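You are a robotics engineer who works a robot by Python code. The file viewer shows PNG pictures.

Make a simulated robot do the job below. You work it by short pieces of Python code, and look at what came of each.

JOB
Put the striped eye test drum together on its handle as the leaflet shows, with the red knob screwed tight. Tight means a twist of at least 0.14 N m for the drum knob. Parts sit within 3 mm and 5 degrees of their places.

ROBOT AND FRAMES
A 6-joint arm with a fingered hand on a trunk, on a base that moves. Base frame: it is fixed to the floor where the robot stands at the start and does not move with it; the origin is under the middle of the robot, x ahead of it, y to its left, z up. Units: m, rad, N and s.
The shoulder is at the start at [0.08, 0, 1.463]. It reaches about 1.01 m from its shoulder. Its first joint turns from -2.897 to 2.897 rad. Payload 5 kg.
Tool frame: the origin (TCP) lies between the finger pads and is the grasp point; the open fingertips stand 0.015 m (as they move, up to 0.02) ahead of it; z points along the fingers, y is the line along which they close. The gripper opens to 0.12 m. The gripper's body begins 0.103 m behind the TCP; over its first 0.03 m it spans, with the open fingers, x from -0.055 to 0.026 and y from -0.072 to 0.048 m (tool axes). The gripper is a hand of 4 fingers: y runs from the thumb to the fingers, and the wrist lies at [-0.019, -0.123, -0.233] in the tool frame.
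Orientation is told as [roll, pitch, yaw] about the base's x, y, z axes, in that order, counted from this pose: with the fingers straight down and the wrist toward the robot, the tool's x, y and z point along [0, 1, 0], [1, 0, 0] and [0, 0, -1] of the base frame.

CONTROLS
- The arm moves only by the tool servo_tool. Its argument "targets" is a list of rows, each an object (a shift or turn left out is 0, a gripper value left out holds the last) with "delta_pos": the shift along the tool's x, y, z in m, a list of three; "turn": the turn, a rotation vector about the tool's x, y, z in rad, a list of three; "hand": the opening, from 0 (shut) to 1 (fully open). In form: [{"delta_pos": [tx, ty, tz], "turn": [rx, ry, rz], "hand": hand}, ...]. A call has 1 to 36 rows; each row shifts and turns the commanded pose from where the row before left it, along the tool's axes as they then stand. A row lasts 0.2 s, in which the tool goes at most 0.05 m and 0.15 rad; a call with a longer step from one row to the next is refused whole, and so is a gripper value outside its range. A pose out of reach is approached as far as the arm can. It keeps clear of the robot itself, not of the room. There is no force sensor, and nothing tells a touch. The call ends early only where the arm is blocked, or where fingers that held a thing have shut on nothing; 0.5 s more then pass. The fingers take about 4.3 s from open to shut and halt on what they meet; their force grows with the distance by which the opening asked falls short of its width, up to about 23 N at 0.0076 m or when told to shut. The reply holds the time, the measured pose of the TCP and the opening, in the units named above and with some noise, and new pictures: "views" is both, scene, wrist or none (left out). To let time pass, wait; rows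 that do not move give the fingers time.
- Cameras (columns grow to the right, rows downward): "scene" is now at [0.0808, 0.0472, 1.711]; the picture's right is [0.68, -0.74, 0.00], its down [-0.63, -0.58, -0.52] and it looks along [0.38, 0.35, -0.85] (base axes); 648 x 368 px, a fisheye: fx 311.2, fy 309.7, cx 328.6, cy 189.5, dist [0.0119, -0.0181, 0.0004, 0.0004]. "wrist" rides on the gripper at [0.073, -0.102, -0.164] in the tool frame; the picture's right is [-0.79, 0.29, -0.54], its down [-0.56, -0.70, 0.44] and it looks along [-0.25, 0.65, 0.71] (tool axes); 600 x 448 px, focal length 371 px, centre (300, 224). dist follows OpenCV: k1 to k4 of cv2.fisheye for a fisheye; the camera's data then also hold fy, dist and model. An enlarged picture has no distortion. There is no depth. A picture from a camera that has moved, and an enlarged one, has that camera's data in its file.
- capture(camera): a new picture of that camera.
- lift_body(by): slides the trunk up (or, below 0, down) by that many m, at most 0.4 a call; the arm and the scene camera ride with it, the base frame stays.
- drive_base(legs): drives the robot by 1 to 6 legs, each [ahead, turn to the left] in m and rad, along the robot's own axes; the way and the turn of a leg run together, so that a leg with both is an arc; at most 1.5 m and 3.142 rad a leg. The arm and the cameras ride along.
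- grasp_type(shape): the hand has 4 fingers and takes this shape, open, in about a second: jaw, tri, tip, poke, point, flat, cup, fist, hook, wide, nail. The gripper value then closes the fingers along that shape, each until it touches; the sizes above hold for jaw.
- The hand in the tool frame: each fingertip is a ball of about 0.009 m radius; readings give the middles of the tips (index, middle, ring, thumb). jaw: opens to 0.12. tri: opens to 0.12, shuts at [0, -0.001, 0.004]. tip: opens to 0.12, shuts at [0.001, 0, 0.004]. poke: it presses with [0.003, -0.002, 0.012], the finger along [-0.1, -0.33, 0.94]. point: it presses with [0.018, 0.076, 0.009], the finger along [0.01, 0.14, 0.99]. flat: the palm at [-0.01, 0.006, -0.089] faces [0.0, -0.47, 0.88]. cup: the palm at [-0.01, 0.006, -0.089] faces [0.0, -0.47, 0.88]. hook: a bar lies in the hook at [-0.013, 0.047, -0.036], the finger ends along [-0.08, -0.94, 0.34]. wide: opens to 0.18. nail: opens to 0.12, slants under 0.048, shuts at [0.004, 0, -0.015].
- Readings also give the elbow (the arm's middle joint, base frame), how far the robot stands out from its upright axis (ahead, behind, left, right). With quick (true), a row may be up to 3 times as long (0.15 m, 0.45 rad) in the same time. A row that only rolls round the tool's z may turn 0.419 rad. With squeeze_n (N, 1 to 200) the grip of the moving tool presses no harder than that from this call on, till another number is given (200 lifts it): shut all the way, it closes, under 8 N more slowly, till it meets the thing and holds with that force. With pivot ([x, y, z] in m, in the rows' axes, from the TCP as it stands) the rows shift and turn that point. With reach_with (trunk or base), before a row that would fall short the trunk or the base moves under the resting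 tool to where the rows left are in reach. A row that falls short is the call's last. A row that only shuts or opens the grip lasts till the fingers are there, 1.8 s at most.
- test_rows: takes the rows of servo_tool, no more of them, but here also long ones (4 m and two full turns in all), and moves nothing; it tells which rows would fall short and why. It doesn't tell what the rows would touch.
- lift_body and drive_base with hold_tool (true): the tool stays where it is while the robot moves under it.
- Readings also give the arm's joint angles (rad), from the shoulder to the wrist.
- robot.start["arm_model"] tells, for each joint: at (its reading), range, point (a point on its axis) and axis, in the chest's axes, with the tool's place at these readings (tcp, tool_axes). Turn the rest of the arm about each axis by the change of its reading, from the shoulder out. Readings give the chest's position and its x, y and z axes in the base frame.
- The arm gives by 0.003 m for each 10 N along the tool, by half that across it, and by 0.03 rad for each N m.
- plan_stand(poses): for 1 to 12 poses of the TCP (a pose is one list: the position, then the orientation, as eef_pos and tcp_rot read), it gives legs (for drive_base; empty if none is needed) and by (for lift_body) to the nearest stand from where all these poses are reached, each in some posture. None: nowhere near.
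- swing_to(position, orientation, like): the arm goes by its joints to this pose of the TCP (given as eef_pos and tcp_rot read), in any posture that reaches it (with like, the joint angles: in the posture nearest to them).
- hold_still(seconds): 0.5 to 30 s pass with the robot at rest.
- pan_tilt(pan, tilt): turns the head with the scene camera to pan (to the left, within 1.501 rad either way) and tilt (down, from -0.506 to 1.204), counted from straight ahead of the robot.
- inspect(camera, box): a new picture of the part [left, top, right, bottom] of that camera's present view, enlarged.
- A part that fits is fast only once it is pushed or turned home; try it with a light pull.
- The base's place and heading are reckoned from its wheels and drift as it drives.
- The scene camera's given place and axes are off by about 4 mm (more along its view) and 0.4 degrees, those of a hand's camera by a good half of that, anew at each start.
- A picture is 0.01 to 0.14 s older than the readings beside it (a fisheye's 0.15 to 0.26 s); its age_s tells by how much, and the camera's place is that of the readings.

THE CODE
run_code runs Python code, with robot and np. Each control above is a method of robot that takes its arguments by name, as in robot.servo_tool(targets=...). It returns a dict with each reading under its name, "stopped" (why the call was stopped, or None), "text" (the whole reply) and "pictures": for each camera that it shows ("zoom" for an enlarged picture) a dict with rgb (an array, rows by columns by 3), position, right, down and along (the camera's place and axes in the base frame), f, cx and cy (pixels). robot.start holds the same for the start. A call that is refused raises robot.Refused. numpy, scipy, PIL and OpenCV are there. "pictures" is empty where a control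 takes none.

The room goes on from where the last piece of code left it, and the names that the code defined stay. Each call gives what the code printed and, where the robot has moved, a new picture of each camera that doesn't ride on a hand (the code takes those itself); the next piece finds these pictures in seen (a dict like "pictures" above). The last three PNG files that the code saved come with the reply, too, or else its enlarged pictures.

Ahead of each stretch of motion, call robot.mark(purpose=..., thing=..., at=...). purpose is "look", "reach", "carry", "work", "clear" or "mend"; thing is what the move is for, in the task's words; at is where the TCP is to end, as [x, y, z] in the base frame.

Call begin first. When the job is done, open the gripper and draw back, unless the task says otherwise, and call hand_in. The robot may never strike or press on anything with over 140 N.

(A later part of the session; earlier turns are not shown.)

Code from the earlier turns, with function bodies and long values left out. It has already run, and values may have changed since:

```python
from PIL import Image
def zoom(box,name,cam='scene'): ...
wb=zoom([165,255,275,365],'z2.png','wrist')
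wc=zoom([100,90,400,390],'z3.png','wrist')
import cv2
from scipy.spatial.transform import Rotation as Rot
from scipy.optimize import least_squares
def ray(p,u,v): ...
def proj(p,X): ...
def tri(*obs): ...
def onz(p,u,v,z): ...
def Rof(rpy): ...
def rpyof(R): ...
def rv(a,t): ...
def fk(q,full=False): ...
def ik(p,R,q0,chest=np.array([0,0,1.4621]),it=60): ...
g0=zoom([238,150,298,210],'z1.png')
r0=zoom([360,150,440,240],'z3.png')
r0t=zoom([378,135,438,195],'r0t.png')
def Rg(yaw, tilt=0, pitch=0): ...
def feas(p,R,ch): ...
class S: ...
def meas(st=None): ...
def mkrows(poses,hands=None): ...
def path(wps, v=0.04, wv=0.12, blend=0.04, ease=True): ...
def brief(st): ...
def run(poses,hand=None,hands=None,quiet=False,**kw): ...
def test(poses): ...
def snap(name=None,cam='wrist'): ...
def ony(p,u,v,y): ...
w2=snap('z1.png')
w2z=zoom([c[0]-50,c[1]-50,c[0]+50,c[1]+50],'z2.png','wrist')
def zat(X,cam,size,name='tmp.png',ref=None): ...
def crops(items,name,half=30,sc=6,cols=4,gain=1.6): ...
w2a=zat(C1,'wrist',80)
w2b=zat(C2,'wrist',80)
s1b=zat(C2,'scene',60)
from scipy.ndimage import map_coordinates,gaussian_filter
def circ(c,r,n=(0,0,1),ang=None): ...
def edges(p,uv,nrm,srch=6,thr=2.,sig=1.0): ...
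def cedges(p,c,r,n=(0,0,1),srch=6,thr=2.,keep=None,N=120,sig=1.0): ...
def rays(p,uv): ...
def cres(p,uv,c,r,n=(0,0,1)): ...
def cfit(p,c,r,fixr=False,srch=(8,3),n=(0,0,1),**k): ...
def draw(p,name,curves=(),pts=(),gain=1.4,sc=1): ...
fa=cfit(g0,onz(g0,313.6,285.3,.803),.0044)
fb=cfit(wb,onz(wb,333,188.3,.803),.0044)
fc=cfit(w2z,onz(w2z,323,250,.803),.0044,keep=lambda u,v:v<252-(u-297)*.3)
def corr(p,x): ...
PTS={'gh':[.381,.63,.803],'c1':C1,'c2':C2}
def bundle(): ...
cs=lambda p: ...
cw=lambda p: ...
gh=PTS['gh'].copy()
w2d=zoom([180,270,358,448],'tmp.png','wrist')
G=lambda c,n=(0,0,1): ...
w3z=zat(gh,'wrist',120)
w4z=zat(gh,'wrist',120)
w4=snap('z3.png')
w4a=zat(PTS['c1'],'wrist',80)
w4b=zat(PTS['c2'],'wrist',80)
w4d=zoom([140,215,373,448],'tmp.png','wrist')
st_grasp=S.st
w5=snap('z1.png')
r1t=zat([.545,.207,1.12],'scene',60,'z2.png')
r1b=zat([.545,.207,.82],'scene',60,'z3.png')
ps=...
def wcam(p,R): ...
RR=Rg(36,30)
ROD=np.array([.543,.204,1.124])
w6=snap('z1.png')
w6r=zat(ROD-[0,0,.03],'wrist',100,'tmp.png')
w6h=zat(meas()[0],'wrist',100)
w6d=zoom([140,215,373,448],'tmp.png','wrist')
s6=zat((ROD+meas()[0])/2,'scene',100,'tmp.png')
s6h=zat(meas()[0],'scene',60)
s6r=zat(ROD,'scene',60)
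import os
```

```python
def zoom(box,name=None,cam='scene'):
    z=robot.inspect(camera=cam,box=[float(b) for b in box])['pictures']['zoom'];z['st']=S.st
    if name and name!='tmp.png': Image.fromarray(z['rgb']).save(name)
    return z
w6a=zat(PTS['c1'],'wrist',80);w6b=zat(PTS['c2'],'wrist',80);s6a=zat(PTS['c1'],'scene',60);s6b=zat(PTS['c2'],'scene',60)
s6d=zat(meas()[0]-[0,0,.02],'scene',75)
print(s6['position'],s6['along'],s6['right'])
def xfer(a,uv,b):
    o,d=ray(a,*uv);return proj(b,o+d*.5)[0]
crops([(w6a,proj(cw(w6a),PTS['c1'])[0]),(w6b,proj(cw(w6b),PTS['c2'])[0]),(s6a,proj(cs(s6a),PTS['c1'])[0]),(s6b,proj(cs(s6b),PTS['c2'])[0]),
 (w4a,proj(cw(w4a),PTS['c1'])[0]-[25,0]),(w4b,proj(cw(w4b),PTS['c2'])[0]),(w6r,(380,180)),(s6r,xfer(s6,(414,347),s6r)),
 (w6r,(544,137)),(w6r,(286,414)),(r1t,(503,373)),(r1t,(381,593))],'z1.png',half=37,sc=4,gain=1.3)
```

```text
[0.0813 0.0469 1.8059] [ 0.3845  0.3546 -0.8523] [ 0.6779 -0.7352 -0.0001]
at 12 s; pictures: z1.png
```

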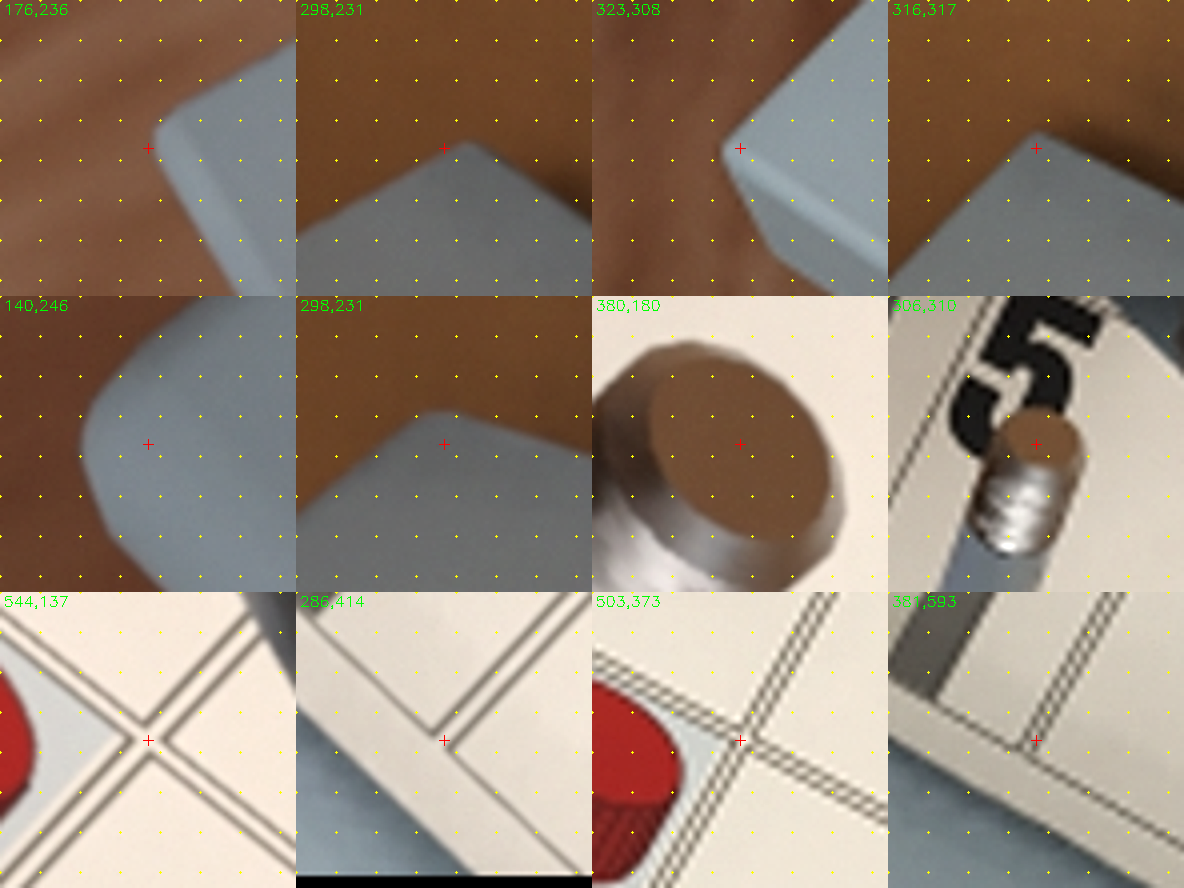

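```python
nrm=lambda p,uv:np.array([(uv[0]-p['cx'])/p['f'],(uv[1]-p['cy'])/p['f']])
print((nrm(r1t,(311.3,312.5))-nrm(s6r,(307,309.3)))*1000)
def holeuv(p,guess,r=.0043,**k):
    f=cfit(p,guess,r,srch=(10,4,3),**k);return proj(p,f[0])[0],f
pg_,Rg_=meas(st_grasp)
h4=holeuv(cw(w4z),onz(cw(w4z),297,240,gh[2]));HT=Rg_.T@(h4[1][0]-pg_);NT=Rg_.T@[0,0,1];print('HT',HT,NT,h4[1][1])
h3=holeuv(cw(w3z),gh);print(h3[1][0],h3[1][1],h3[1][3],h4[1][0])
p6,R6=meas();H6=p6+R6@HT
h6=holeuv(cw(w6h),H6);print(H6,h6[1][0],h6[1][1],h6[1][3])
hs6=holeuv(cs(s6h),onz(cs(s6),168,270,H6[2]));print(hs6[1][0],hs6[1][1],hs6[1][3])
OBS=[('s',g0,'gh',proj(g0,fa[0])[0],.2),('w',wb,'gh',proj(wb,fb[0])[0],.2),('w',w2z,'gh',proj(w2z,fc[0])[0],.15),('w',w3z,'gh',h3[0],.1),('w',w4z,'h4',h4[0],.1),
 ('s',g0,'c1',(23.5,377),.7),('w',wc,'c1',(128,381.5),1.2),('w',w2a,'c1',(380,247),.6),('w',w4a,'c1',(160,247),.6),('w',w6a,'c1',(190,234),.7),('s',s6a,'c1',(324.5,309),.7),
 ('s',s1b,'c2',(327,327),.7),('w',wc,'c2',(291.3,33),1.8),('w',w2b,'c2',(313,250),.6),('w',w4b,'c2',(297,234),.6),('w',w6b,'c2',(303,236.5),.6),('s',s6b,'c2',(317,318),.7),
 ('w',w6h,'h6',h6[0],.1),('s',s6h,'h6',hs6[0],.15),
 ('w',w6r,'tip',(380,180),.1),('s',s6r,'tip',(307,309.3),.2),('s',r1t,'tip',(311.3,312.5),.2),('s',r0,'tip',(381.2,55),.2),
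 ('w',w6r,'L1',(544,136.7),.2),('s',r1t,'L1',(504,372.7),.3),('w',w6r,'L2',(285,414),.2),('s',r1t,'L2',(378,595.5),.3),
 ('s',r0,'col',(258,390.5),.3),('s',r1b,'col',(335,249),.3),
 ('s',r0,'sa',(114,446),.3),('s',r0,'sb',(320,568.3),.3),('s',r1b,'sa',(186.5,297),.3),('s',r1b,'sb',(403,428.7),.3)]
PTS.update(h4=h4[1][0],h6=H6,tip=ROD,L1=tri((w6r,544,136.7),(r1t,504,372.7))[0],L2=tri((w6r,285,414),(r1t,378,595.5))[0],col=[.543,.204,.884],sa=[.535,.26,.764],sb=[.551,.145,.764])
def key(cam,p): return (cam,round(p['position'][2],2)>1.75,round(float(p['along'][1]),1)) if cam=='s' else (cam,)+tuple(p['position'])
def bundle(extra=None,show=True):
    names=list(PTS);keys=sorted({key(o[0],o[1]) for o in OBS},key=str);n0=12+3*len(names)
    ref={}
    for k in keys:
        g={tuple(o[1]['position']):o[1] for o in OBS if key(o[0],o[1])==k}
        ref[k]={a:np.mean([q[a] for q in g.values()],0) for a in('position','right','down','along')}
    def cams(x): return {k:corr(ref[k],(x[:6] if k[0]=='s' else x[6:12])+x[n0+6*i:][:6]) for i,k in enumerate(keys)}
    sg=np.concatenate([[.0003]*3+[.0003]*3 if k[0]=='s' else [.0005]*3+[.001]*3 for k in keys])
    def f(x):
        out=[];C=cams(x);P={n:x[12+3*i:][:3] for i,n in enumerate(names)}
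        for cam,p,n,uv,s in OBS:
            q={**p,**C[key(cam,p)]};X=P[n]
            out.append((proj(q,X)[0]-uv)/q['f']*((X-q['position'])@q['along'])*1000/s)
        out+=[(P['tip']-P['col'])[:2]/.0003,(P['col']-(P['sa']+P['sb'])/2)[:2]/.0003,[(P['sa'][2]-P['sb'][2])/.0002,(P['c1'][2]-P['c2'][2])/.0005,(P['h4'][2]-P['gh'][2])/.0003,(P['sa'][2]-P['c1'][2]-.008)/.002]]
        c4,c6=C[key('w',w4z)],C[key('w',w6h)]
        out.append([((P['h4']-c4['position'])@c4['along']-(P['h6']-c6['position'])@c6['along'])/.0005])
        if extra: out+=extra(P,C)
        out+=[x[:3]/[.003,.003,.005],x[3:6]/.005,x[6:9]/[.0017,.0017,.003],x[9:12]/.003,x[n0:]/sg]
        return np.concatenate(out)
    r=least_squares(f,np.r_[np.zeros(12),np.concatenate([PTS[n] for n in names]),np.zeros(6*len(keys))],x_scale=.001,loss='soft_l1',f_scale=2)
    cov=np.linalg.inv(r.jac.T@r.jac);sd=np.sqrt(np.diag(cov))
    print('scene',r.x[:6],'wrist',r.x[6:12],'cost',r.cost)
    for i,n in enumerate(names):
        PTS[n]=r.x[12+3*i:][:3].copy()
        if show: print(n,PTS[n],sd[12+3*i:][:3])
    print(r.fun[:2*len(OBS)+9].round(1));S.cov=cov;S.names=names;S.C=cams(r.x);return r.x[:6],r.x[6:12]
XS,XW=bundle()
def rel(a,b):
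    i,j=12+3*S.names.index(a),12+3*S.names.index(b);c=S.cov
    return PTS[a]-PTS[b],np.sqrt(np.diag(c[i:i+3,i:i+3]+c[j:j+3,j:j+3]-2*c[i:i+3,j:j+3]))
print(rel('tip','h6'),R6.T@(PTS['h6']-p6))
cs=lambda p:{**p,**S.C[key('s',p)]} if key('s',p) in S.C else corr(p,XS)
cw=lambda p:{**p,**S.C[key('w',p)]} if key('w',p) in S.C else corr(p,XW)
G=lambda c,n=(0,0,1):[circ(c-np.array(n)*d,r,n) for d,r in ((0,.0147),(.02,.015),(.02,.0703),(.030,.0758),(.034,.0758))]
draw(cw(w4d),'z1.png',G(PTS['h4']),sc=2);draw(cw(w6d),'z2.png',G(PTS['h6']),sc=2);draw(cs(s6d),'z3.png',G(PTS['h6']),sc=2);
```

```text
[0.2068 0.6619]
HT [ 0.0061 -0.0016 -0.0012] [ 0.4995  0.005  -0.8663] 0.004357007142298772
[0.3851 0.6283 0.7934] 0.004347838891688004 0.0029137865190094307 [0.384  0.6282 0.7934]
[0.4715 0.2839 1.1706] [0.4729 0.2821 1.1706] 0.004301796219519024 0.0014185690459887074
[0.4741 0.2892 1.1706] 0.004371056205890102 0.0025678056880962946
scene [ 0.0059  0.0044  0.0095  0.0026 -0.0035  0.001 ] wrist [-0.002  -0.0071  0.0007 -0.0001 -0.0002 -0.0009] cost 50.96847333446149
gh [0.3877 0.6327 0.7942] [0.0024 0.0021 0.0026]
c1 [0.2743 0.7145 0.762 ] [0.0025 0.0022 0.0028]
c2 [0.8336 0.7908 0.7624] [0.0026 0.0024 0.0028]
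h4 [0.3874 0.6333 0.7941] [0.0024 0.0021 0.0026]
h6 [0.4752 0.2907 1.1709] [0.0023 0.0022 0.0026]
tip [0.5477 0.2088 1.1189] [0.0025 0.0023 0.0028]
L1 [0.7367 0.1831 0.888 ] [0.0034 0.0024 0.0044]
L2 [0.6696 0.1748 0.7779] [0.0031 0.0024 0.0046]
col [0.5473 0.2092 0.8793] [0.0025 0.0023 0.0035]
sa [0.5394 0.2665 0.7622] [0.0025 0.0023 0.004 ]
sb [0.5547 0.1528 0.7622] [0.0025 0.0024 0.004 ]
[-0.1 -0.2 -0.3 -0.2  0.2  0.   0.1  0.3  0.  -0.1 -1.2 -1.   2.4  0.6
  0.9 -0.2  1.   0.1 -0.5  0.6 -2.4  0.1  1.2  0.5  1.  -0.5 -1.1  0.6
 -0.4  0.3  0.4 -1.2 -0.1  0.6 -0.9 -0.9  2.   1.2  0.5  0.4 -0.1  0.4
 -0.9 -2.3 -1.4  0.4 -0.6  0.6  0.8 -1.2  0.7 -0.2 -1.1  0.5  0.3 -0.1
 -0.2  0.2  0.5  0.3  0.3 -0.1  0.3 -0.4  0.5  0.   1.1 -1.4  1.1 -1.3
  0.1 -0.8 -0.3 -3.9 -0.4]
(array([ 0.0725, -0.0818, -0.052 ]), array([0.0009, 0.0006, 0.0016])) [0.0092 0.0054 0.0002]
at 12 s; pictures: z1.png, z2.png, z3.png
```

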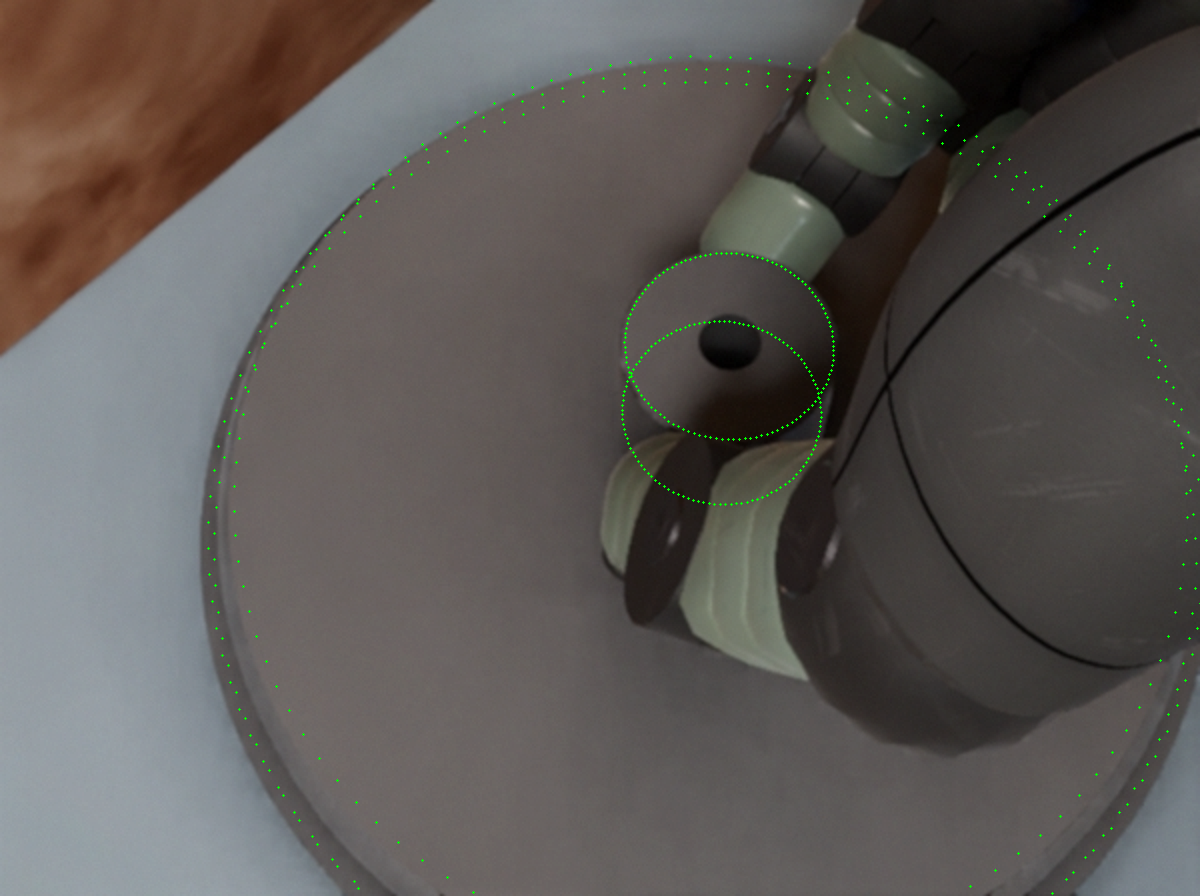

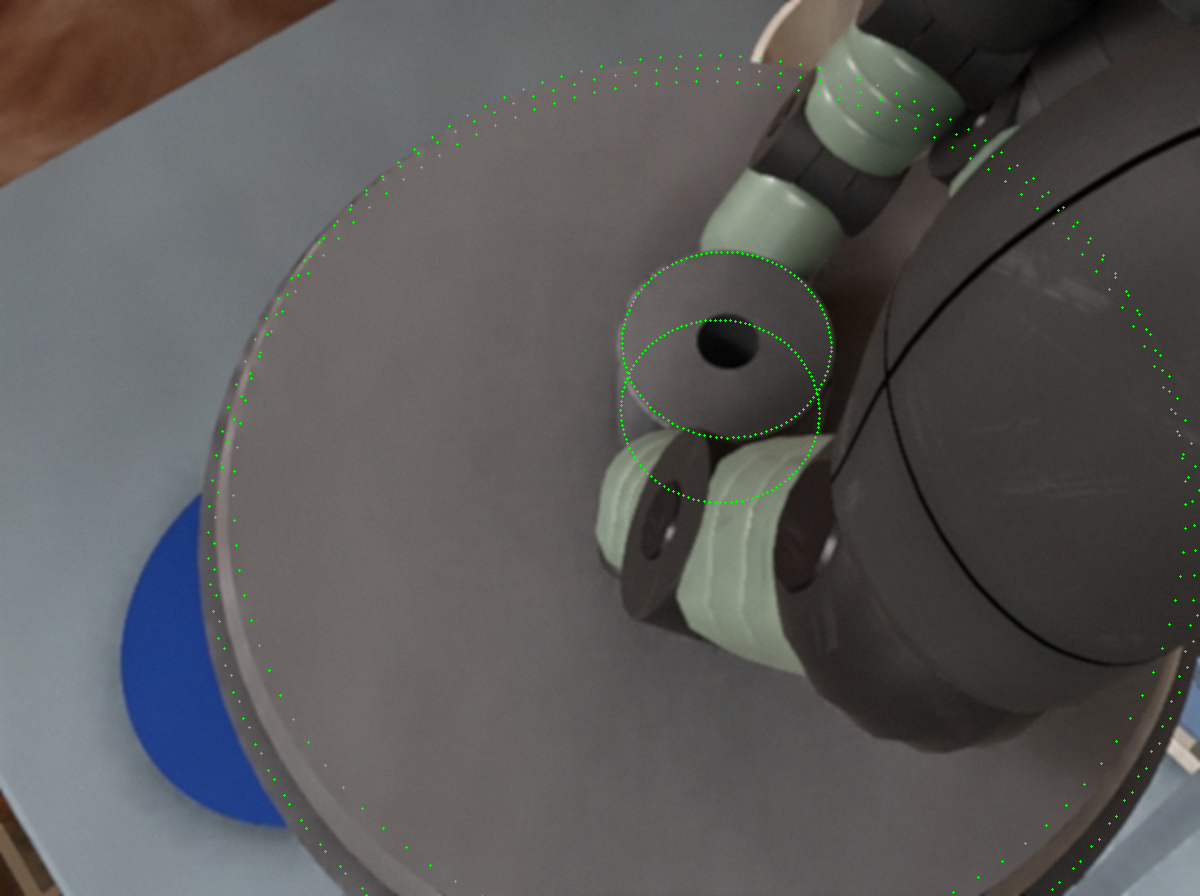

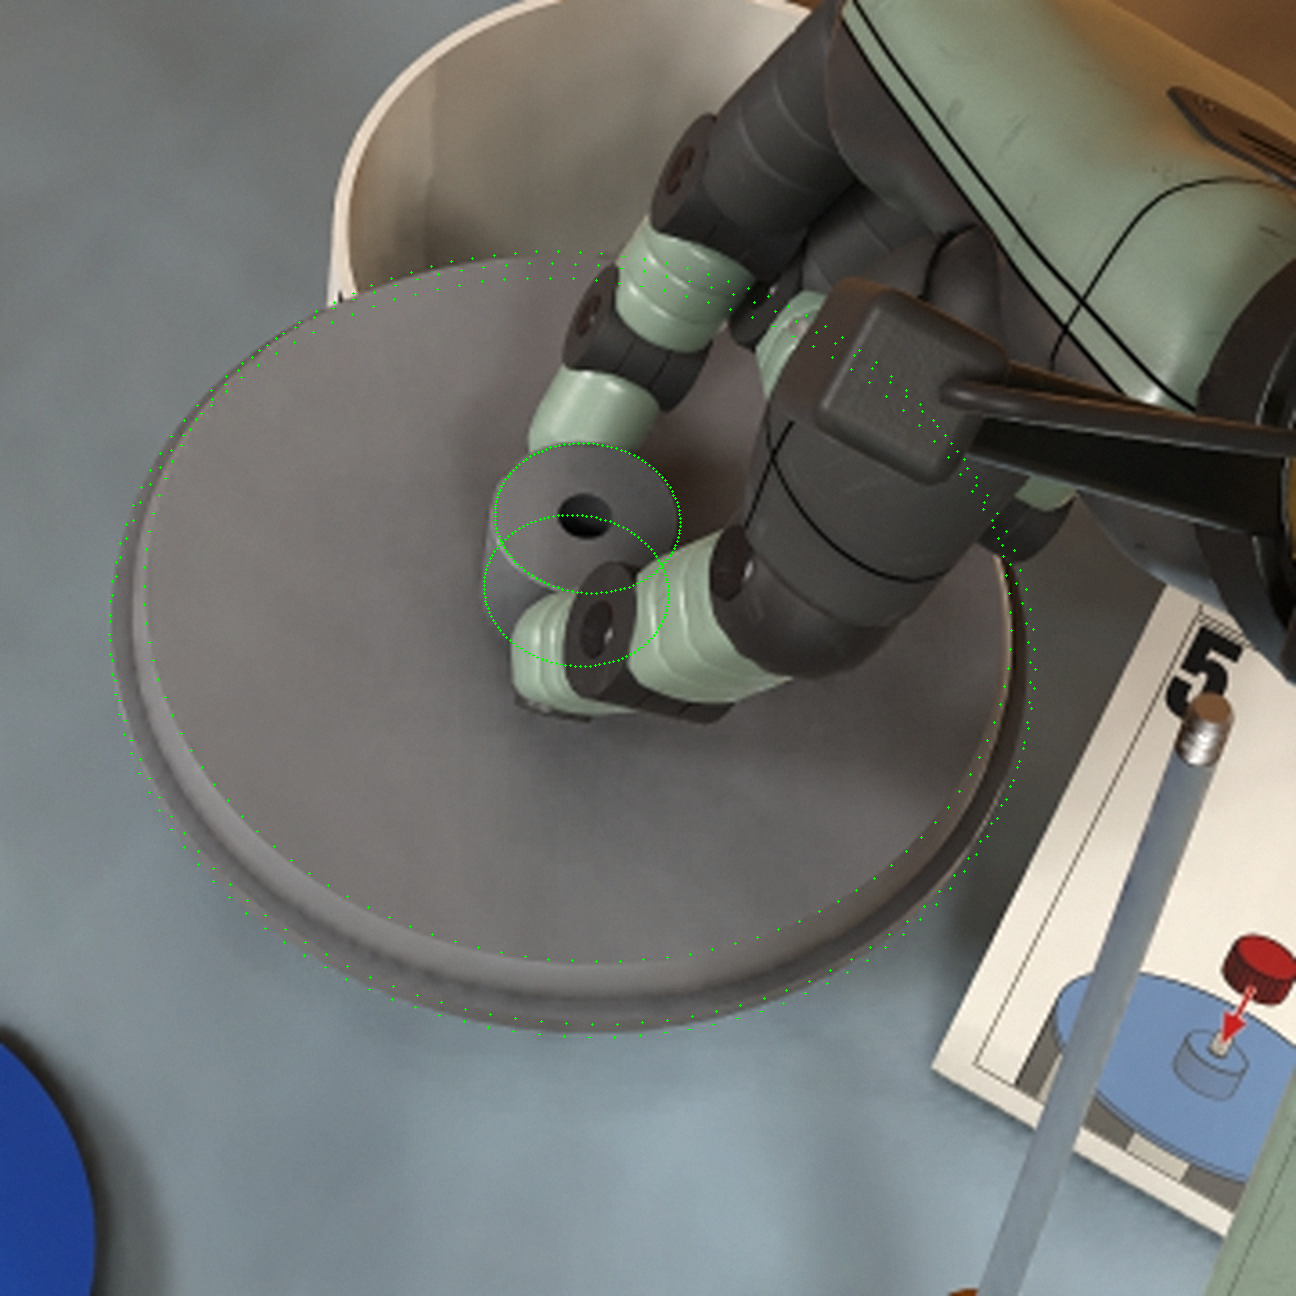

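```python
def rodedges(p,xy,z0,z1,r=.004,srch=5,N=40,thr=1.5):
    o=p['position'];d=np.array(xy)-o[:2];D=np.linalg.norm(d);d/=D;n=np.array([-d[1],d[0]]);out=[]
    for sg in (1,-1):
        c=np.array(xy)+r*(sg*n*np.sqrt(1-(r/D)**2)-d*r/D)
        uv=proj(p,[[c[0],c[1],z] for z in np.linspace(z0,z1,N)]);t=uv[-1]-uv[0];t/=np.linalg.norm(t)
        out.append(edges(p,uv,[[t[1],-t[0]]]*N,srch,thr))
    return out
def rodaz(p,E):
    return [np.arctan2(rays(p,e)[:,1],rays(p,e)[:,0]) for e in E]
for nm,p,z0 in (('w6r',cw(w6r),.97),('s6r',cs(s6r),.9),('r1t',cs(r1t),.9),('r0',cs(r0),.9),('r0t',cs(r0t),.95)):
    E=rodedges(p,PTS['tip'][:2],z0,1.105);A=rodaz(p,E);D=np.linalg.norm(PTS['tip'][:2]-p['position'][:2])
    print(nm,len(E[0]),len(E[1]),'dia',(np.median(A[0])-np.median(A[1]))*D,'D',D,[np.round((a-np.median(a))[::5]*D*1000,2) for a in A])
for nm,p,c,keep in (('g0',cs(g0),PTS['gh'],None),('wb',cw(wb),PTS['gh'],None),('w3z',cw(w3z),PTS['gh'],None),('w6h',cw(w6h),PTS['h6'],None),('s6h',cs(s6h),PTS['h6'],None)):
    print(nm,cfit(p,c,.0044,srch=(4,3))[1])
for s_ in (robot.start,w2['st'],st_grasp,w5['st'],w6['st']):
    pf,Rf=fk(np.array(s_['joint angles']));CA=np.array(s_['chest axes']).T;pm,Rm=meas(s_);print((CA@pf+s_['chest position']-pm)*1000,Rot.from_matrix(CA@Rf@Rm.T).as_rotvec())
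for p in (w2,w4,w5,w6):
    pm,Rm=meas(p['st']);print(Rm.T@(p['position']-pm),Rm.T@p['along'])
```

```text
w6r 40 38 dia 0.008286852452139531 D 0.13974802303516184 [array([-0.04, -0.04, -0.04,  0.  ,  0.04, -0.  ,  0.03,  0.03]), array([-0.05, -0.08, -0.03, -0.06, -0.01,  0.01,  0.05,  0.09])]
s6r 35 40 dia 0.007998477655482193 D 0.48989156646278537 [array([ 0.42,  0.31,  0.3 ,  1.03, -0.09, -0.18, -0.27]), array([-1.09,  0.41,  0.39,  0.19,  0.18, -0.01, -0.01, -0.18])]
r1t 37 39 dia 0.007920926953059824 D 0.48989156646278537 [array([ 0.97,  0.56,  0.27,  1.39,  0.17,  0.  , -0.17, -0.24]), array([-0.22,  0.48,  0.09,  0.09, -0.09, -0.08, -0.16, -0.24])]
r0 38 40 dia 0.008088644727381836 D 0.4907235968531725 [array([ 0.35,  0.23,  0.12,  0.01, -0.18, -0.27, -0.45,  0.43]), array([ 0.54,  0.42,  0.21,  0.1 ,  0.  , -0.09, -0.18, -0.27])]
r0t 38 40 dia 0.00795808053058664 D 0.4907235968531725 [array([ 0.23,  1.  ,  0.13,  0.04, -0.04, -0.2 , -0.2 ,  0.64]), array([ 0.37,  0.09,  0.17,  0.  ,  0.08, -0.09, -0.17, -0.24])]
g0 0.004328409234909675
wb 0.004178824428141853
w3z 0.004424429853406072
w6h 0.0044435762491351815
s6h 0.004332989363343313
[-0.3617 -1.5301 -0.3511] [-0.0007  0.0018 -0.0003]
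[ 0.2894 -1.2361 -0.4788] [ 0.0007 -0.0007 -0.0018]
[-0.9319  0.9415  0.6469] [0.0017 0.0026 0.    ]
[-0.8788  0.4509  0.0149] [0.0001 0.0029 0.0013]
[0.559  1.8287 0.3915] [ 0.0009  0.0026 -0.0004]
[ 0.0742 -0.1008 -0.165 ] [-0.2522  0.6538  0.7135]
[ 0.0749 -0.1003 -0.164 ] [-0.2524  0.6518  0.7152]
[ 0.0736 -0.1009 -0.1626] [-0.2498  0.6508  0.7169]
[ 0.0718 -0.099  -0.1634] [-0.2522  0.6519  0.7152]
at 12 s; pictures: none, as the robot has not moved
```

```python
RE=[]
for cam,p,z0 in (('w',w6r,.97),('s',s6r,.9),('s',r1t,.9),('s',r0,.9)):
    q=(cw if cam=='w' else cs)(p);E=rodedges(q,PTS['tip'][:2],z0,1.105,N=60);E2=[]
    for e in E:
        vx,vy,x0,y0=cv2.fitLine(e.astype(np.float32),cv2.DIST_WELSCH,0.4,.001,.001).ravel();t=(e-[x0,y0])@[vx,vy]
        E2.append(np.array([[x0+vx*k,y0+vy*k] for k in np.percentile(t,[15,85])]))
    RE.append((cam,p,E2))
CE=[];ims=[]
for cam,p,n,keep in (('s',g0,'gh',lambda u,v:v>270),('w',wb,'gh',None),('w',w2d,'gh',lambda u,v:u<200 or (v<100 and u<420)),('w',w4d,'h4',lambda u,v:u<260 or (v<60 and u<390) or v>350),('w',w6d,'h6',lambda u,v:u<260 or (v<60 and u<390) or v>350),('s',s6d,'h6',lambda u,v:u<290 or v>290)):
    q=(cw if cam=='w' else cs)(p);f=cfit(q,PTS[n]-[0,0,.021],.0705,keep=keep,srch=(3,2.5,2),thr=1.);print(n,f[0]-PTS[n],f[1],len(f[2]),f[3]);CE.append((cam,p,n,f[2]))
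    ims.append(cv2.resize(draw(q,None,pts=[f[2]],gain=1.8),(600,448)))
Image.fromarray(np.vstack([np.hstack(ims[:2]),np.hstack(ims[2:4]),np.hstack(ims[4:])])).save('z1.png')
PTS['par']=np.array([.004,.0705,.021]);PTS['n6']=np.array([0,0,0.]);PTS['foc']=np.zeros(3)
def bundle(extra=None,show=True,fs=.002):
    names=list(PTS);keys=sorted({key(o[0],o[1]) for o in OBS},key=str);n0=12+3*len(names)
    ref={}
    for k in keys:
        g={tuple(o[1]['position']):o[1] for o in OBS if key(o[0],o[1])==k}
        ref[k]={a:np.mean([q[a] for q in g.values()],0) for a in('position','right','down','along')}
    def cams(x): return {k:corr(ref[k],(x[:6] if k[0]=='s' else x[6:12])+x[n0+6*i:][:6]) for i,k in enumerate(keys)}
    sg=np.concatenate([[.0006]*3+[.0005]*3 if k[0]=='s' else [.0012]*3+[.002]*3 for k in keys])
    def f(x):
        out=[];C=cams(x);P={n:x[12+3*i:][:3] for i,n in enumerate(names)}
        cam_=lambda cam,p:{**p,**C[key(cam,p)],'f':p['f']*(1+P['foc'][int(cam=='w')])}
        for cam,p,n,uv,s in OBS:
            q=cam_(cam,p);X=P[n]
            out.append((proj(q,X)[0]-uv)/q['f']*((X-q['position'])@q['along'])*1000/s)
        out+=[(P['tip']-P['col'])[:2]/.0002,(P['col']-(P['sa']+P['sb'])/2)[:2]/.0003,[(P['sa'][2]-P['sb'][2])/.0002,(P['c1'][2]-P['c2'][2])/.0005,(P['h4'][2]-P['gh'][2])/.0003,(P['sa'][2]-P['c1'][2]-.008)/.002]]
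        c4,c6=C[key('w',w4z)],C[key('w',w6h)]
        out.append([((P['h4']-c4['position'])@c4['along']-(P['h6']-c6['position'])@c6['along'])/.0005])
        for cam,p,E in RE:
            q=cam_(cam,p);d=P['tip'][:2]-q['position'][:2];D=np.linalg.norm(d);a=np.arctan2(d[1],d[0])
            for s_,A in zip((1,-1),rodaz(q,E)): out.append(((A-a)*D-s_*P['par'][0])/(.00006 if cam=='w' else .00015))
        for cam,p,n,uv in CE:
            nn=np.array([0,0,1.])+(P['n6'] if n=='h6' else 0);nn/=np.linalg.norm(nn)
            out.append(cres(cam_(cam,p),uv,P[n]-nn*P['par'][2],P['par'][1],nn)/.0006)
        out+=[P['n6']/.03,P['foc']/fs,[(P['par'][0]-.004)/.0001]]
        for n,st_ in (('h4',st_grasp),('h6',w6['st'])):
            pm,Rm=meas(st_);out.append([((Rm.T@(P[n]-pm))[1]+.0007)/.001])
        if extra: out+=extra(P,C)
        out+=[x[:3]/[.003,.003,.005],x[3:6]/.006,x[6:9]/[.002,.002,.003],x[9:12]/.0035,x[n0:]/sg]
        return np.concatenate(out)
    r=least_squares(f,np.r_[np.zeros(12),np.concatenate([PTS[n] for n in names]),np.zeros(6*len(keys))],x_scale=.001,loss='soft_l1',f_scale=2)
    cov=np.linalg.inv(r.jac.T@r.jac);sd=np.sqrt(np.diag(cov))
    print('scene',r.x[:6],'wrist',r.x[6:12],'cost',r.cost)
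    for i,n in enumerate(names):
        PTS[n]=r.x[12+3*i:][:3].copy()
        if show: print(n,PTS[n],sd[12+3*i:][:3])
    if show: print(r.fun[:2*len(OBS)+25].round(1));print(r.x[n0:].reshape(-1,6))
    S.cov=cov;S.names=names;S.C=cams(r.x);return r.x[:6],r.x[6:12]
XS,XW=bundle(fs=.01,show=False);print(PTS['foc'],rel('tip','h6'),R6.T@(PTS['h6']-p6))
XS,XW=bundle(fs=.0001);print(rel('tip','h6'),R6.T@(PTS['h6']-p6))
```

```text
gh [-0.0004 -0.0008 -0.021 ] 0.06985039377747364 46 0.0764575220560254
gh [-0.0004 -0.0003 -0.021 ] 0.07018343540990368 75 0.1561474601597529
gh [-0.0005 -0.0008 -0.021 ] 0.07119067326007744 47 0.07415060322063516
h4 [-0.0006 -0.0005 -0.021 ] 0.07102116300938335 46 0.08169210310063346
h6 [-0.0007 -0.0002 -0.021 ] 0.07086580126909614 38 0.10874710753362715
h6 [ 0.0001 -0.0002 -0.021 ] 0.07030181808625588 55 0.0766001915939521
scene [ 0.0034  0.0065  0.0128  0.0015 -0.0011  0.0019] wrist [-0.0014 -0.0025  0.0002  0.0017  0.0006 -0.0008] cost 67.38377550168822
[-0.0043  0.0036  0.    ] (array([ 0.0738, -0.0805, -0.0553]), array([0.0008, 0.0004, 0.0011])) [ 0.0109 -0.0006 -0.0026]
scene [ 0.0026  0.0082  0.0076  0.0033 -0.0004  0.0007] wrist [-0.0017 -0.0025  0.0008  0.0025  0.0006 -0.0013] cost 70.68168243523061
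gh [0.3852 0.6297 0.7945] [0.0012 0.0015 0.0024]
c1 [0.2728 0.7122 0.7601] [0.0012 0.0016 0.0027]
c2 [0.8336 0.7898 0.7604] [0.0023 0.0021 0.0027]
h4 [0.3844 0.6303 0.7945] [0.0011 0.0015 0.0024]
h6 [0.4703 0.2873 1.1741] [0.0013 0.0018 0.0024]
tip [0.5441 0.2066 1.1193] [0.0016 0.002  0.0026]
L1 [0.7341 0.1805 0.8884] [0.0028 0.0022 0.0039]
L2 [0.6678 0.1722 0.777 ] [0.0023 0.0022 0.004 ]
col [0.544  0.2066 0.8804] [0.0016 0.002  0.003 ]
sa [0.5362 0.2636 0.7637] [0.0016 0.0019 0.0034]
sb [0.5514 0.15   0.7637] [0.0017 0.0022 0.0034]
par [0.0041 0.07   0.0216] [0.     0.0002 0.0002]
n6 [ 0.0019 -0.0023 -0.    ] [0.0041 0.0034 0.03  ]
foc [-0.  0.  0.] [0.0001 0.0001 0.0001]
[ 0.4  0.1  1.3  0.8  0.2  0.6  0.   0.   0.   0.3 -0.1 -0.8  1.8  0.1
 -0.6 -0.5  0.4 -0.2  0.5  1.9 -1.4  0.1  0.9  0.4  0.2 -0.9 -0.8 -0.3
 -0.3  0.   0.3  0.5 -0.2  0.1 -1.9 -0.5  5.  -0.1  2.   0.7  0.3  1.2
 -0.5 -1.5 -0.6  1.1 -0.7  0.7  0.9 -1.4  0.7 -0.2 -1.   0.5  0.3 -0.3
 -0.3  0.3  0.4  0.1  0.1 -0.3  0.1 -0.2  0.3  0.2  0.4 -0.4  0.7 -0.6
  0.1 -0.5 -0.  -2.2 -0.9 -0.2  1.5 -1.8 -0.2  1.1 -0.8  2.5  1.  -1.1
 -3.2 -0.4 -1.8  0.3 -1.6  1.5 -0.2]
[[-0.0004  0.0002 -0.      0.      0.0001  0.0002]
 [ 0.0005  0.      0.0001 -0.     -0.0001 -0.0002]
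 [ 0.0005  0.0003  0.0003  0.0009  0.0001  0.0006]
 [ 0.0006  0.0007  0.0013  0.0002 -0.0018 -0.0011]
 [ 0.0001 -0.0001  0.0007  0.0002 -0.0006 -0.0002]
 [ 0.0003  0.0003 -0.0001 -0.0002  0.0002 -0.    ]
 [-0.0039 -0.0032 -0.0035 -0.0004  0.0024  0.0003]]
(array([ 0.0738, -0.0807, -0.0548]), array([0.0008, 0.0004, 0.0011])) [ 0.0109 -0.0006 -0.0024]
at 12 s; pictures: z1.png
```

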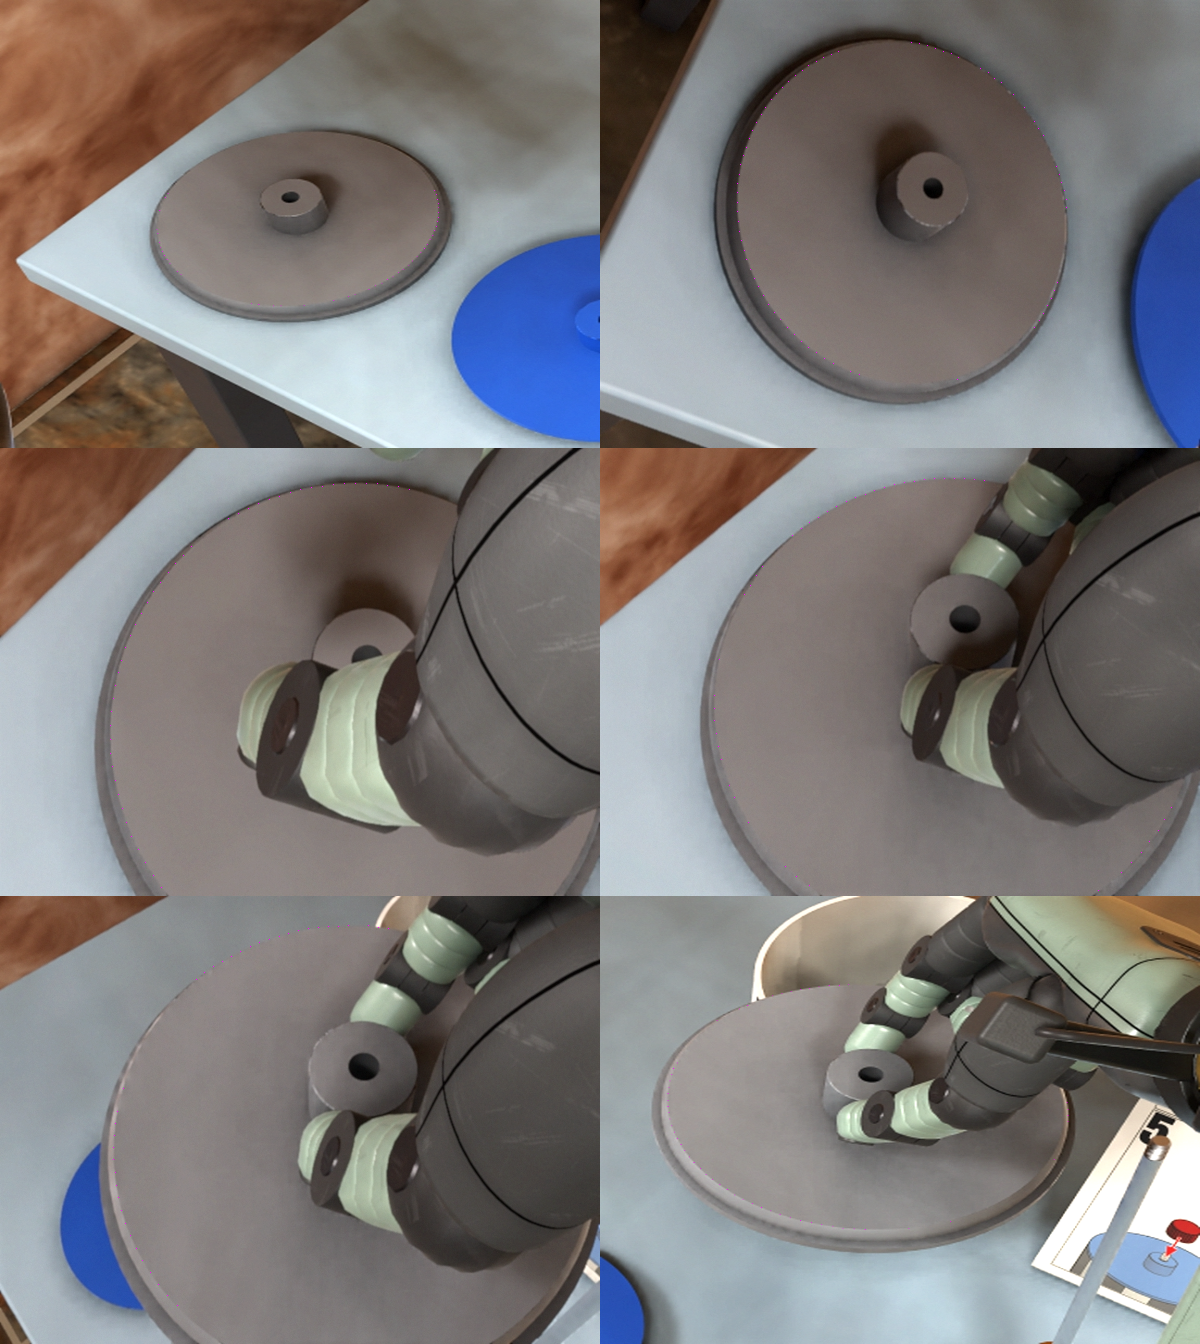

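```python
st=robot.hold_still(seconds=0.5);S.st=st;brief(st)
s7h=zat(meas()[0],'scene',60);w7r=zat(ROD-[0,0,.03],'wrist',100)
hs7=holeuv(cs(s7h),PTS['h6']);print(nrm(s7h,hs7[0]),nrm(s6h,hs6[0]))
print(w7r['position'],w6r['position'],w7r['along'],w6r['along'],s7h['position'],s7h['age_s'],w7r['age_s'])
crops([(w7r,xfer({**w6r,**{k:w7r[k] for k in('position','right','down','along')}},(380,180),w7r)),(w6r,(380,180))],'z1.png',cols=2,half=37)
```

```text
t 12.7 stopped None pos [0.4758, 0.2812, 1.1663] rot [0.524, 0.0, 0.629] w 0.0238 chest [0.0005, 0.001, 1.5581]
 err [ 0.8 -1.8 -0.7] mm [0.0003 0.0002 0.0007] q [-0.265, 0.173, 0.0, 2.119, 0.637, -1.712, 0.101]
 tips [[0.002, 0.02, 0.0048], [-0.0113, -0.003, -0.0695], [-0.0325, -0.0049, -0.078], [0.0011, -0.0221, 0.0033]]
[ 0.116  -0.0732] [ 0.1094 -0.0754]
[0.4063 0.2072 1.344 ] [0.407  0.2064 1.3436] [ 0.4447  0.4966 -0.7454] [ 0.4454  0.4984 -0.7438] [0.0811 0.047  1.8059] 0.232 0.095
at 13 s; pictures: scene, z1.png
```

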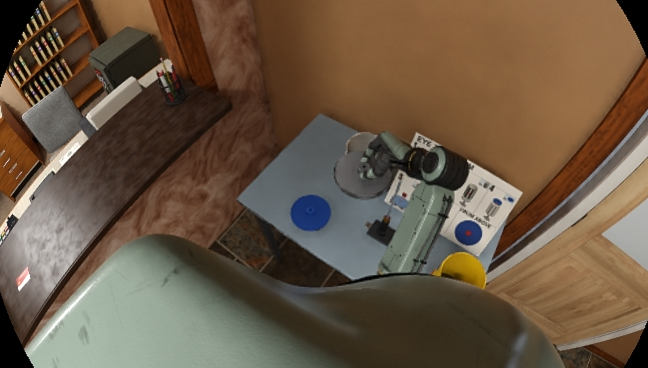

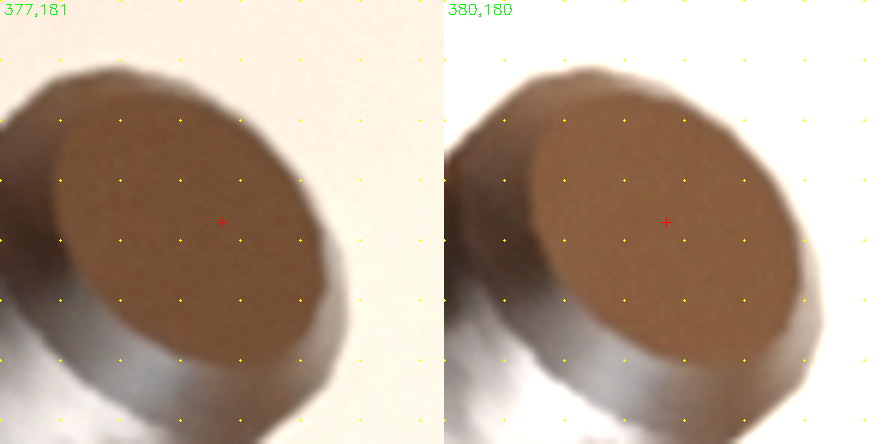

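```python
def match(a,uv,b,half=14,srch=25):
    g=nrm(a,uv)*b['f']+[b['cx'],b['cy']];s=b['f']/a['f']
    def patch(p,c,h,sc):
        k=np.arange(-h,h+1)/sc;U,V=np.meshgrid(c[0]+k-.5,c[1]+k-.5)
        return np.stack([map_coordinates(p['rgb'][...,i].astype(np.float32),[V,U],order=1,mode='nearest') for i in range(3)],-1)
    m=cv2.matchTemplate(patch(b,g,half+srch,1),patch(a,uv,half,s),cv2.TM_CCOEFF_NORMED);j,i=np.unravel_index(m[1:-1,1:-1].argmax(),m[1:-1,1:-1].shape);i+=1;j+=1
    dx=.5*(m[j,i-1]-m[j,i+1])/(m[j,i-1]-2*m[j,i]+m[j,i+1]);dy=.5*(m[j-1,i]-m[j+1,i])/(m[j-1,i]-2*m[j,i]+m[j+1,i])
    return g+[i+dx-srch,j+dy-srch],float(m[j,i])
new={id(w6a):zat(PTS['c1'],'wrist',80),id(w6b):zat(PTS['c2'],'wrist',80),id(w6h):zat(meas()[0],'wrist',100),id(w6r):w7r,id(s6h):s7h,id(s6r):zat(ROD,'scene',60),
     id(w6d):zoom([140,215,373,448],None,'wrist'),id(s6d):zat(meas()[0]-[0,0,.02],'scene',75)}
O2=[]
for cam,p,n,uv,s in OBS:
    if id(p) in new:
        uv,sc=match(p,uv,new[id(p)],half=30 if p is not s6r else 12);p=new[id(p)];print(n,uv,sc)
    if p is r1t or p is r1b: s=s*2
    O2.append((cam,p,n,uv,s))
OBS=O2
w6h,w6r,s6h,s6r,w6d,s6d=[new[id(p)] for p in (w6h,w6r,s6h,s6r,w6d,s6d)];w6=snap();p6,R6=meas()
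RE=[];CE=[]
XS,XW=bundle(fs=.0001,show=False);print(rel('tip','h6'),R6.T@(PTS['h6']-p6))
def linepts(q,xy,z0,z1,**k):
    E2=[]
    for e in rodedges(q,xy,z0,z1,N=60,**k):
        vx,vy,x0,y0=cv2.fitLine(e.astype(np.float32),cv2.DIST_WELSCH,0.4,.001,.001).ravel();t=(e-[x0,y0])@[vx,vy]
        E2.append(np.array([[x0+vx*k,y0+vy*k] for k in np.percentile(t,[15,85])]))
    return E2
for cam,p,z0 in (('w',w6r,.97),('s',s6r,.9),('s',r0,.9)): RE.append((cam,p,linepts((cw if cam=='w' else cs)(p),PTS['tip'][:2],z0,1.105)))
for cam,p,n,keep in (('s',g0,'gh',lambda u,v:v>270),('w',wb,'gh',None),('w',w2d,'gh',lambda u,v:u<200 or (v<100 and u<420)),('w',w4d,'h4',lambda u,v:u<260 or (v<60 and u<390) or v>350),('w',w6d,'h6',lambda u,v:u<260 or (v<60 and u<390) or v>350),('s',s6d,'h6',lambda u,v:u<290 or v>290)):
    q=(cw if cam=='w' else cs)(p);f=cfit(q,PTS[n]-[0,0,.0215],.0703,keep=keep,srch=(3,2.5,2),thr=1.);print(n,f[0]-PTS[n],f[1],len(f[2]),f[3]);CE.append((cam,p,n,f[2]))
XS,XW=bundle(fs=.0001);print(rel('tip','h6'),R6.T@(PTS['h6']-p6))
```

```text
c1 [187.1314 241.7105] 0.9976463913917542
c2 [303.4355 240.2213] 0.9971485137939453
h6 [273.7891 225.3814] 0.9948851466178894
h6 [304.7387 299.3243] 0.9860559701919556
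tip [371.6838 180.9232] 0.9988999962806702
tip [307.7816 309.3611] 0.979697585105896
L1 [537.1431 135.0025] 0.9495021104812622
L2 [277.8448 410.9085] 0.9956284165382385
Traceback (most recent call last):
  File "code27", line 21, in <module>
    XS,XW=bundle(fs=.0001,show=False);print(rel('tip','h6'),R6.T@(PTS['h6']-p6))
          ~~~~~~^^^^^^^^^^^^^^^^^^^^^
  File "code25", line 45, in bundle
    cov=np.linalg.inv(r.jac.T@r.jac);sd=np.sqrt(np.diag(cov))
numpy.linalg.LinAlgError: Singular matrix
at 13 s; pictures: 111_zoom.png, 112_zoom.png, 114_zoom.png
```

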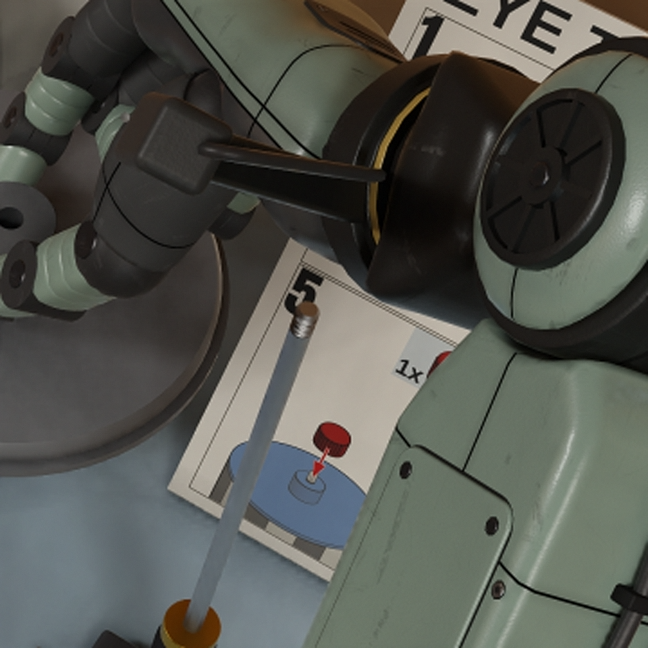

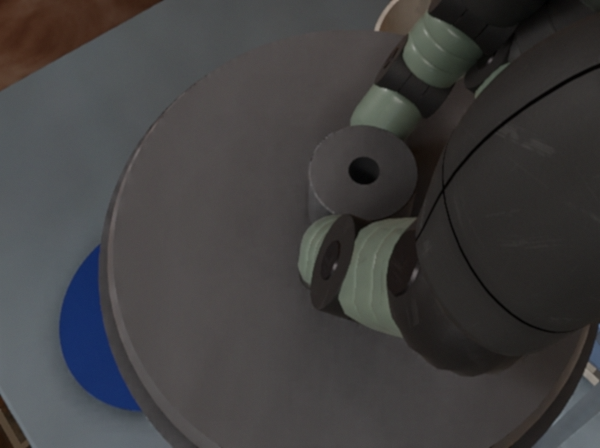

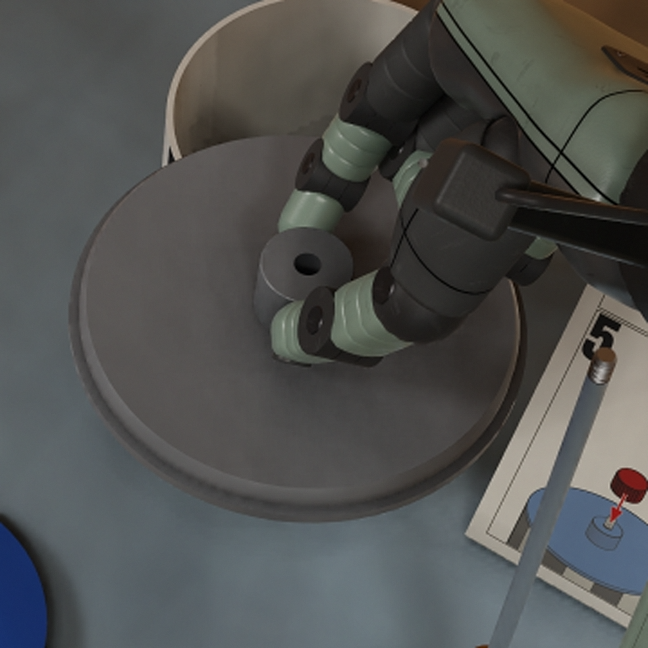

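```python
def linepts(q,xy,z0,z1,**k):
    E2=[]
    for e in rodedges(q,xy,z0,z1,N=60,**k):
        vx,vy,x0,y0=cv2.fitLine(e.astype(np.float32),cv2.DIST_WELSCH,0.4,.001,.001).ravel();t=(e-[x0,y0])@[vx,vy]
        E2.append(np.array([[x0+vx*k,y0+vy*k] for k in np.percentile(t,[15,85])]))
    return E2
ex0=lambda P,C:[(P['par']-[.004,.0703,.0215])/.002]
XS,XW=bundle(ex0,fs=.0001,show=False);print(rel('tip','h6'),R6.T@(PTS['h6']-p6))
for cam,p,z0 in (('w',w6r,.97),('s',s6r,.9),('s',r0,.9)): RE.append((cam,p,linepts((cw if cam=='w' else cs)(p),PTS['tip'][:2],z0,1.105)))
for cam,p,n,keep in (('s',g0,'gh',lambda u,v:v>270),('w',wb,'gh',None),('w',w2d,'gh',lambda u,v:u<200 or (v<100 and u<420)),('w',w4d,'h4',lambda u,v:u<260 or (v<60 and u<390) or v>350),('w',w6d,'h6',lambda u,v:u<260 or (v<60 and u<390) or v>350),('s',s6d,'h6',lambda u,v:u<290 or v>290)):
    q=(cw if cam=='w' else cs)(p);f=cfit(q,PTS[n]-[0,0,.0215],.0703,keep=keep,srch=(3,2.5,2),thr=1.);print(n,f[0]-PTS[n],f[1],len(f[2]),f[3]);CE.append((cam,p,n,f[2]))
XS,XW=bundle(ex0,fs=.0001);print(rel('tip','h6'),R6.T@(PTS['h6']-p6))
```

```text
scene [ 0.0012  0.0029  0.0068 -0.0023  0.0008  0.0045] wrist [-0.0002 -0.0024  0.0021  0.0006 -0.001   0.0024] cost 7.668718506506278
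(array([ 0.0677, -0.0787, -0.0477]), array([0.0009, 0.0006, 0.0014])) [ 0.0067 -0.0006 -0.0033]
gh [-0.0002  0.0004 -0.0215] 0.0704011117868375 40 0.15115551403069305
gh [-0.0002 -0.0004 -0.0215] 0.06987578538477164 81 0.16926709081799274
gh [-0.0002 -0.0004 -0.0215] 0.06989283375625292 47 0.07059773979488371
h4 [-0.001  -0.001  -0.0215] 0.07067240274209925 38 0.07813446037766708
h6 [-0.0015 -0.     -0.0215] 0.06974407803515541 42 0.12399060433448961
h6 [-0.0001  0.0001 -0.0215] 0.06972374480787417 67 0.08754015443503127
scene [ 0.0008  0.0031  0.0077 -0.0011  0.0017  0.0043] wrist [ 0.0003 -0.0026  0.0029  0.0022 -0.0004  0.0025] cost 48.56258030150197
gh [0.386  0.6287 0.7965] [0.0011 0.0013 0.0023]
c1 [0.2748 0.7126 0.7591] [0.0011 0.0015 0.0025]
c2 [0.8343 0.7873 0.7594] [0.002  0.0019 0.0025]
h4 [0.3843 0.6288 0.7966] [0.001  0.0014 0.0023]
h6 [0.473  0.2842 1.174 ] [0.0011 0.0015 0.0023]
tip [0.5425 0.2061 1.1232] [0.0013 0.0016 0.0024]
L1 [0.737  0.1801 0.8837] [0.003  0.0018 0.0043]
L2 [0.6711 0.172  0.7701] [0.0024 0.0018 0.0045]
col [0.5425 0.2061 0.8835] [0.0014 0.0017 0.0028]
sa [0.535  0.2628 0.7661] [0.0013 0.0016 0.003 ]
sb [0.5498 0.1493 0.7661] [0.0014 0.0018 0.003 ]
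par [0.004  0.0698 0.0221] [0.     0.0002 0.0002]
n6 [ 0.0146 -0.0003 -0.0002] [0.0039 0.0031 0.03  ]
foc [ 0. -0. -0.] [0.0001 0.0001 0.0001]
[-1.  -0.6  2.3  0.2  0.8  0.2  0.  -0.  -1.   1.9  0.4 -0.1  0.6 -0.3
  0.3 -0.7 -0.4 -0.2 -1.2  0.4  0.2  0.3  0.2  0.4 -0.3 -0.1 -0.6  0.2
  0.1  0.3  0.6 -0.6 -0.2  0.3 -0.9  0.4 -0.1 -1.7  0.1  0.3  0.9  0.6
  0.7 -1.   0.7  0.3 -0.2  0.2  0.4 -0.6  0.1 -0.  -0.3  0.1 -0.1  0.
 -0.  -0.1 -0.1  0.2 -0.1  0.1  0.3 -0.6  0.3 -0.3  0.1  0.1  0.2  0.
  0.  -0.5  0.2 -0.5 -1.2  0.6 -0.5  0.3 -0.5 -0.3 -0.7  0.1 -0.3 -0.
 -0.3 -0.3  0.1  1.6  2.   1.6  1.4]
[[-0.0001  0.0001  0.0004 -0.     -0.      0.0002]
 [ 0.0001  0.     -0.0003  0.      0.     -0.0002]
 [ 0.0006  0.0001  0.0003  0.0006  0.0005  0.0002]
 [ 0.0004  0.      0.0001 -0.0008 -0.0014 -0.    ]
 [-0.0004  0.0006  0.001   0.0023  0.0002  0.0009]
 [ 0.     -0.0001  0.      0.0001  0.     -0.    ]
 [-0.0006 -0.0017 -0.001  -0.0013  0.0004 -0.0002]]
(array([ 0.0694, -0.0781, -0.0508]), array([0.0007, 0.0003, 0.001 ])) [ 0.0074 -0.0005 -0.0046]
at 13 s; pictures: none, as the robot has not moved
```

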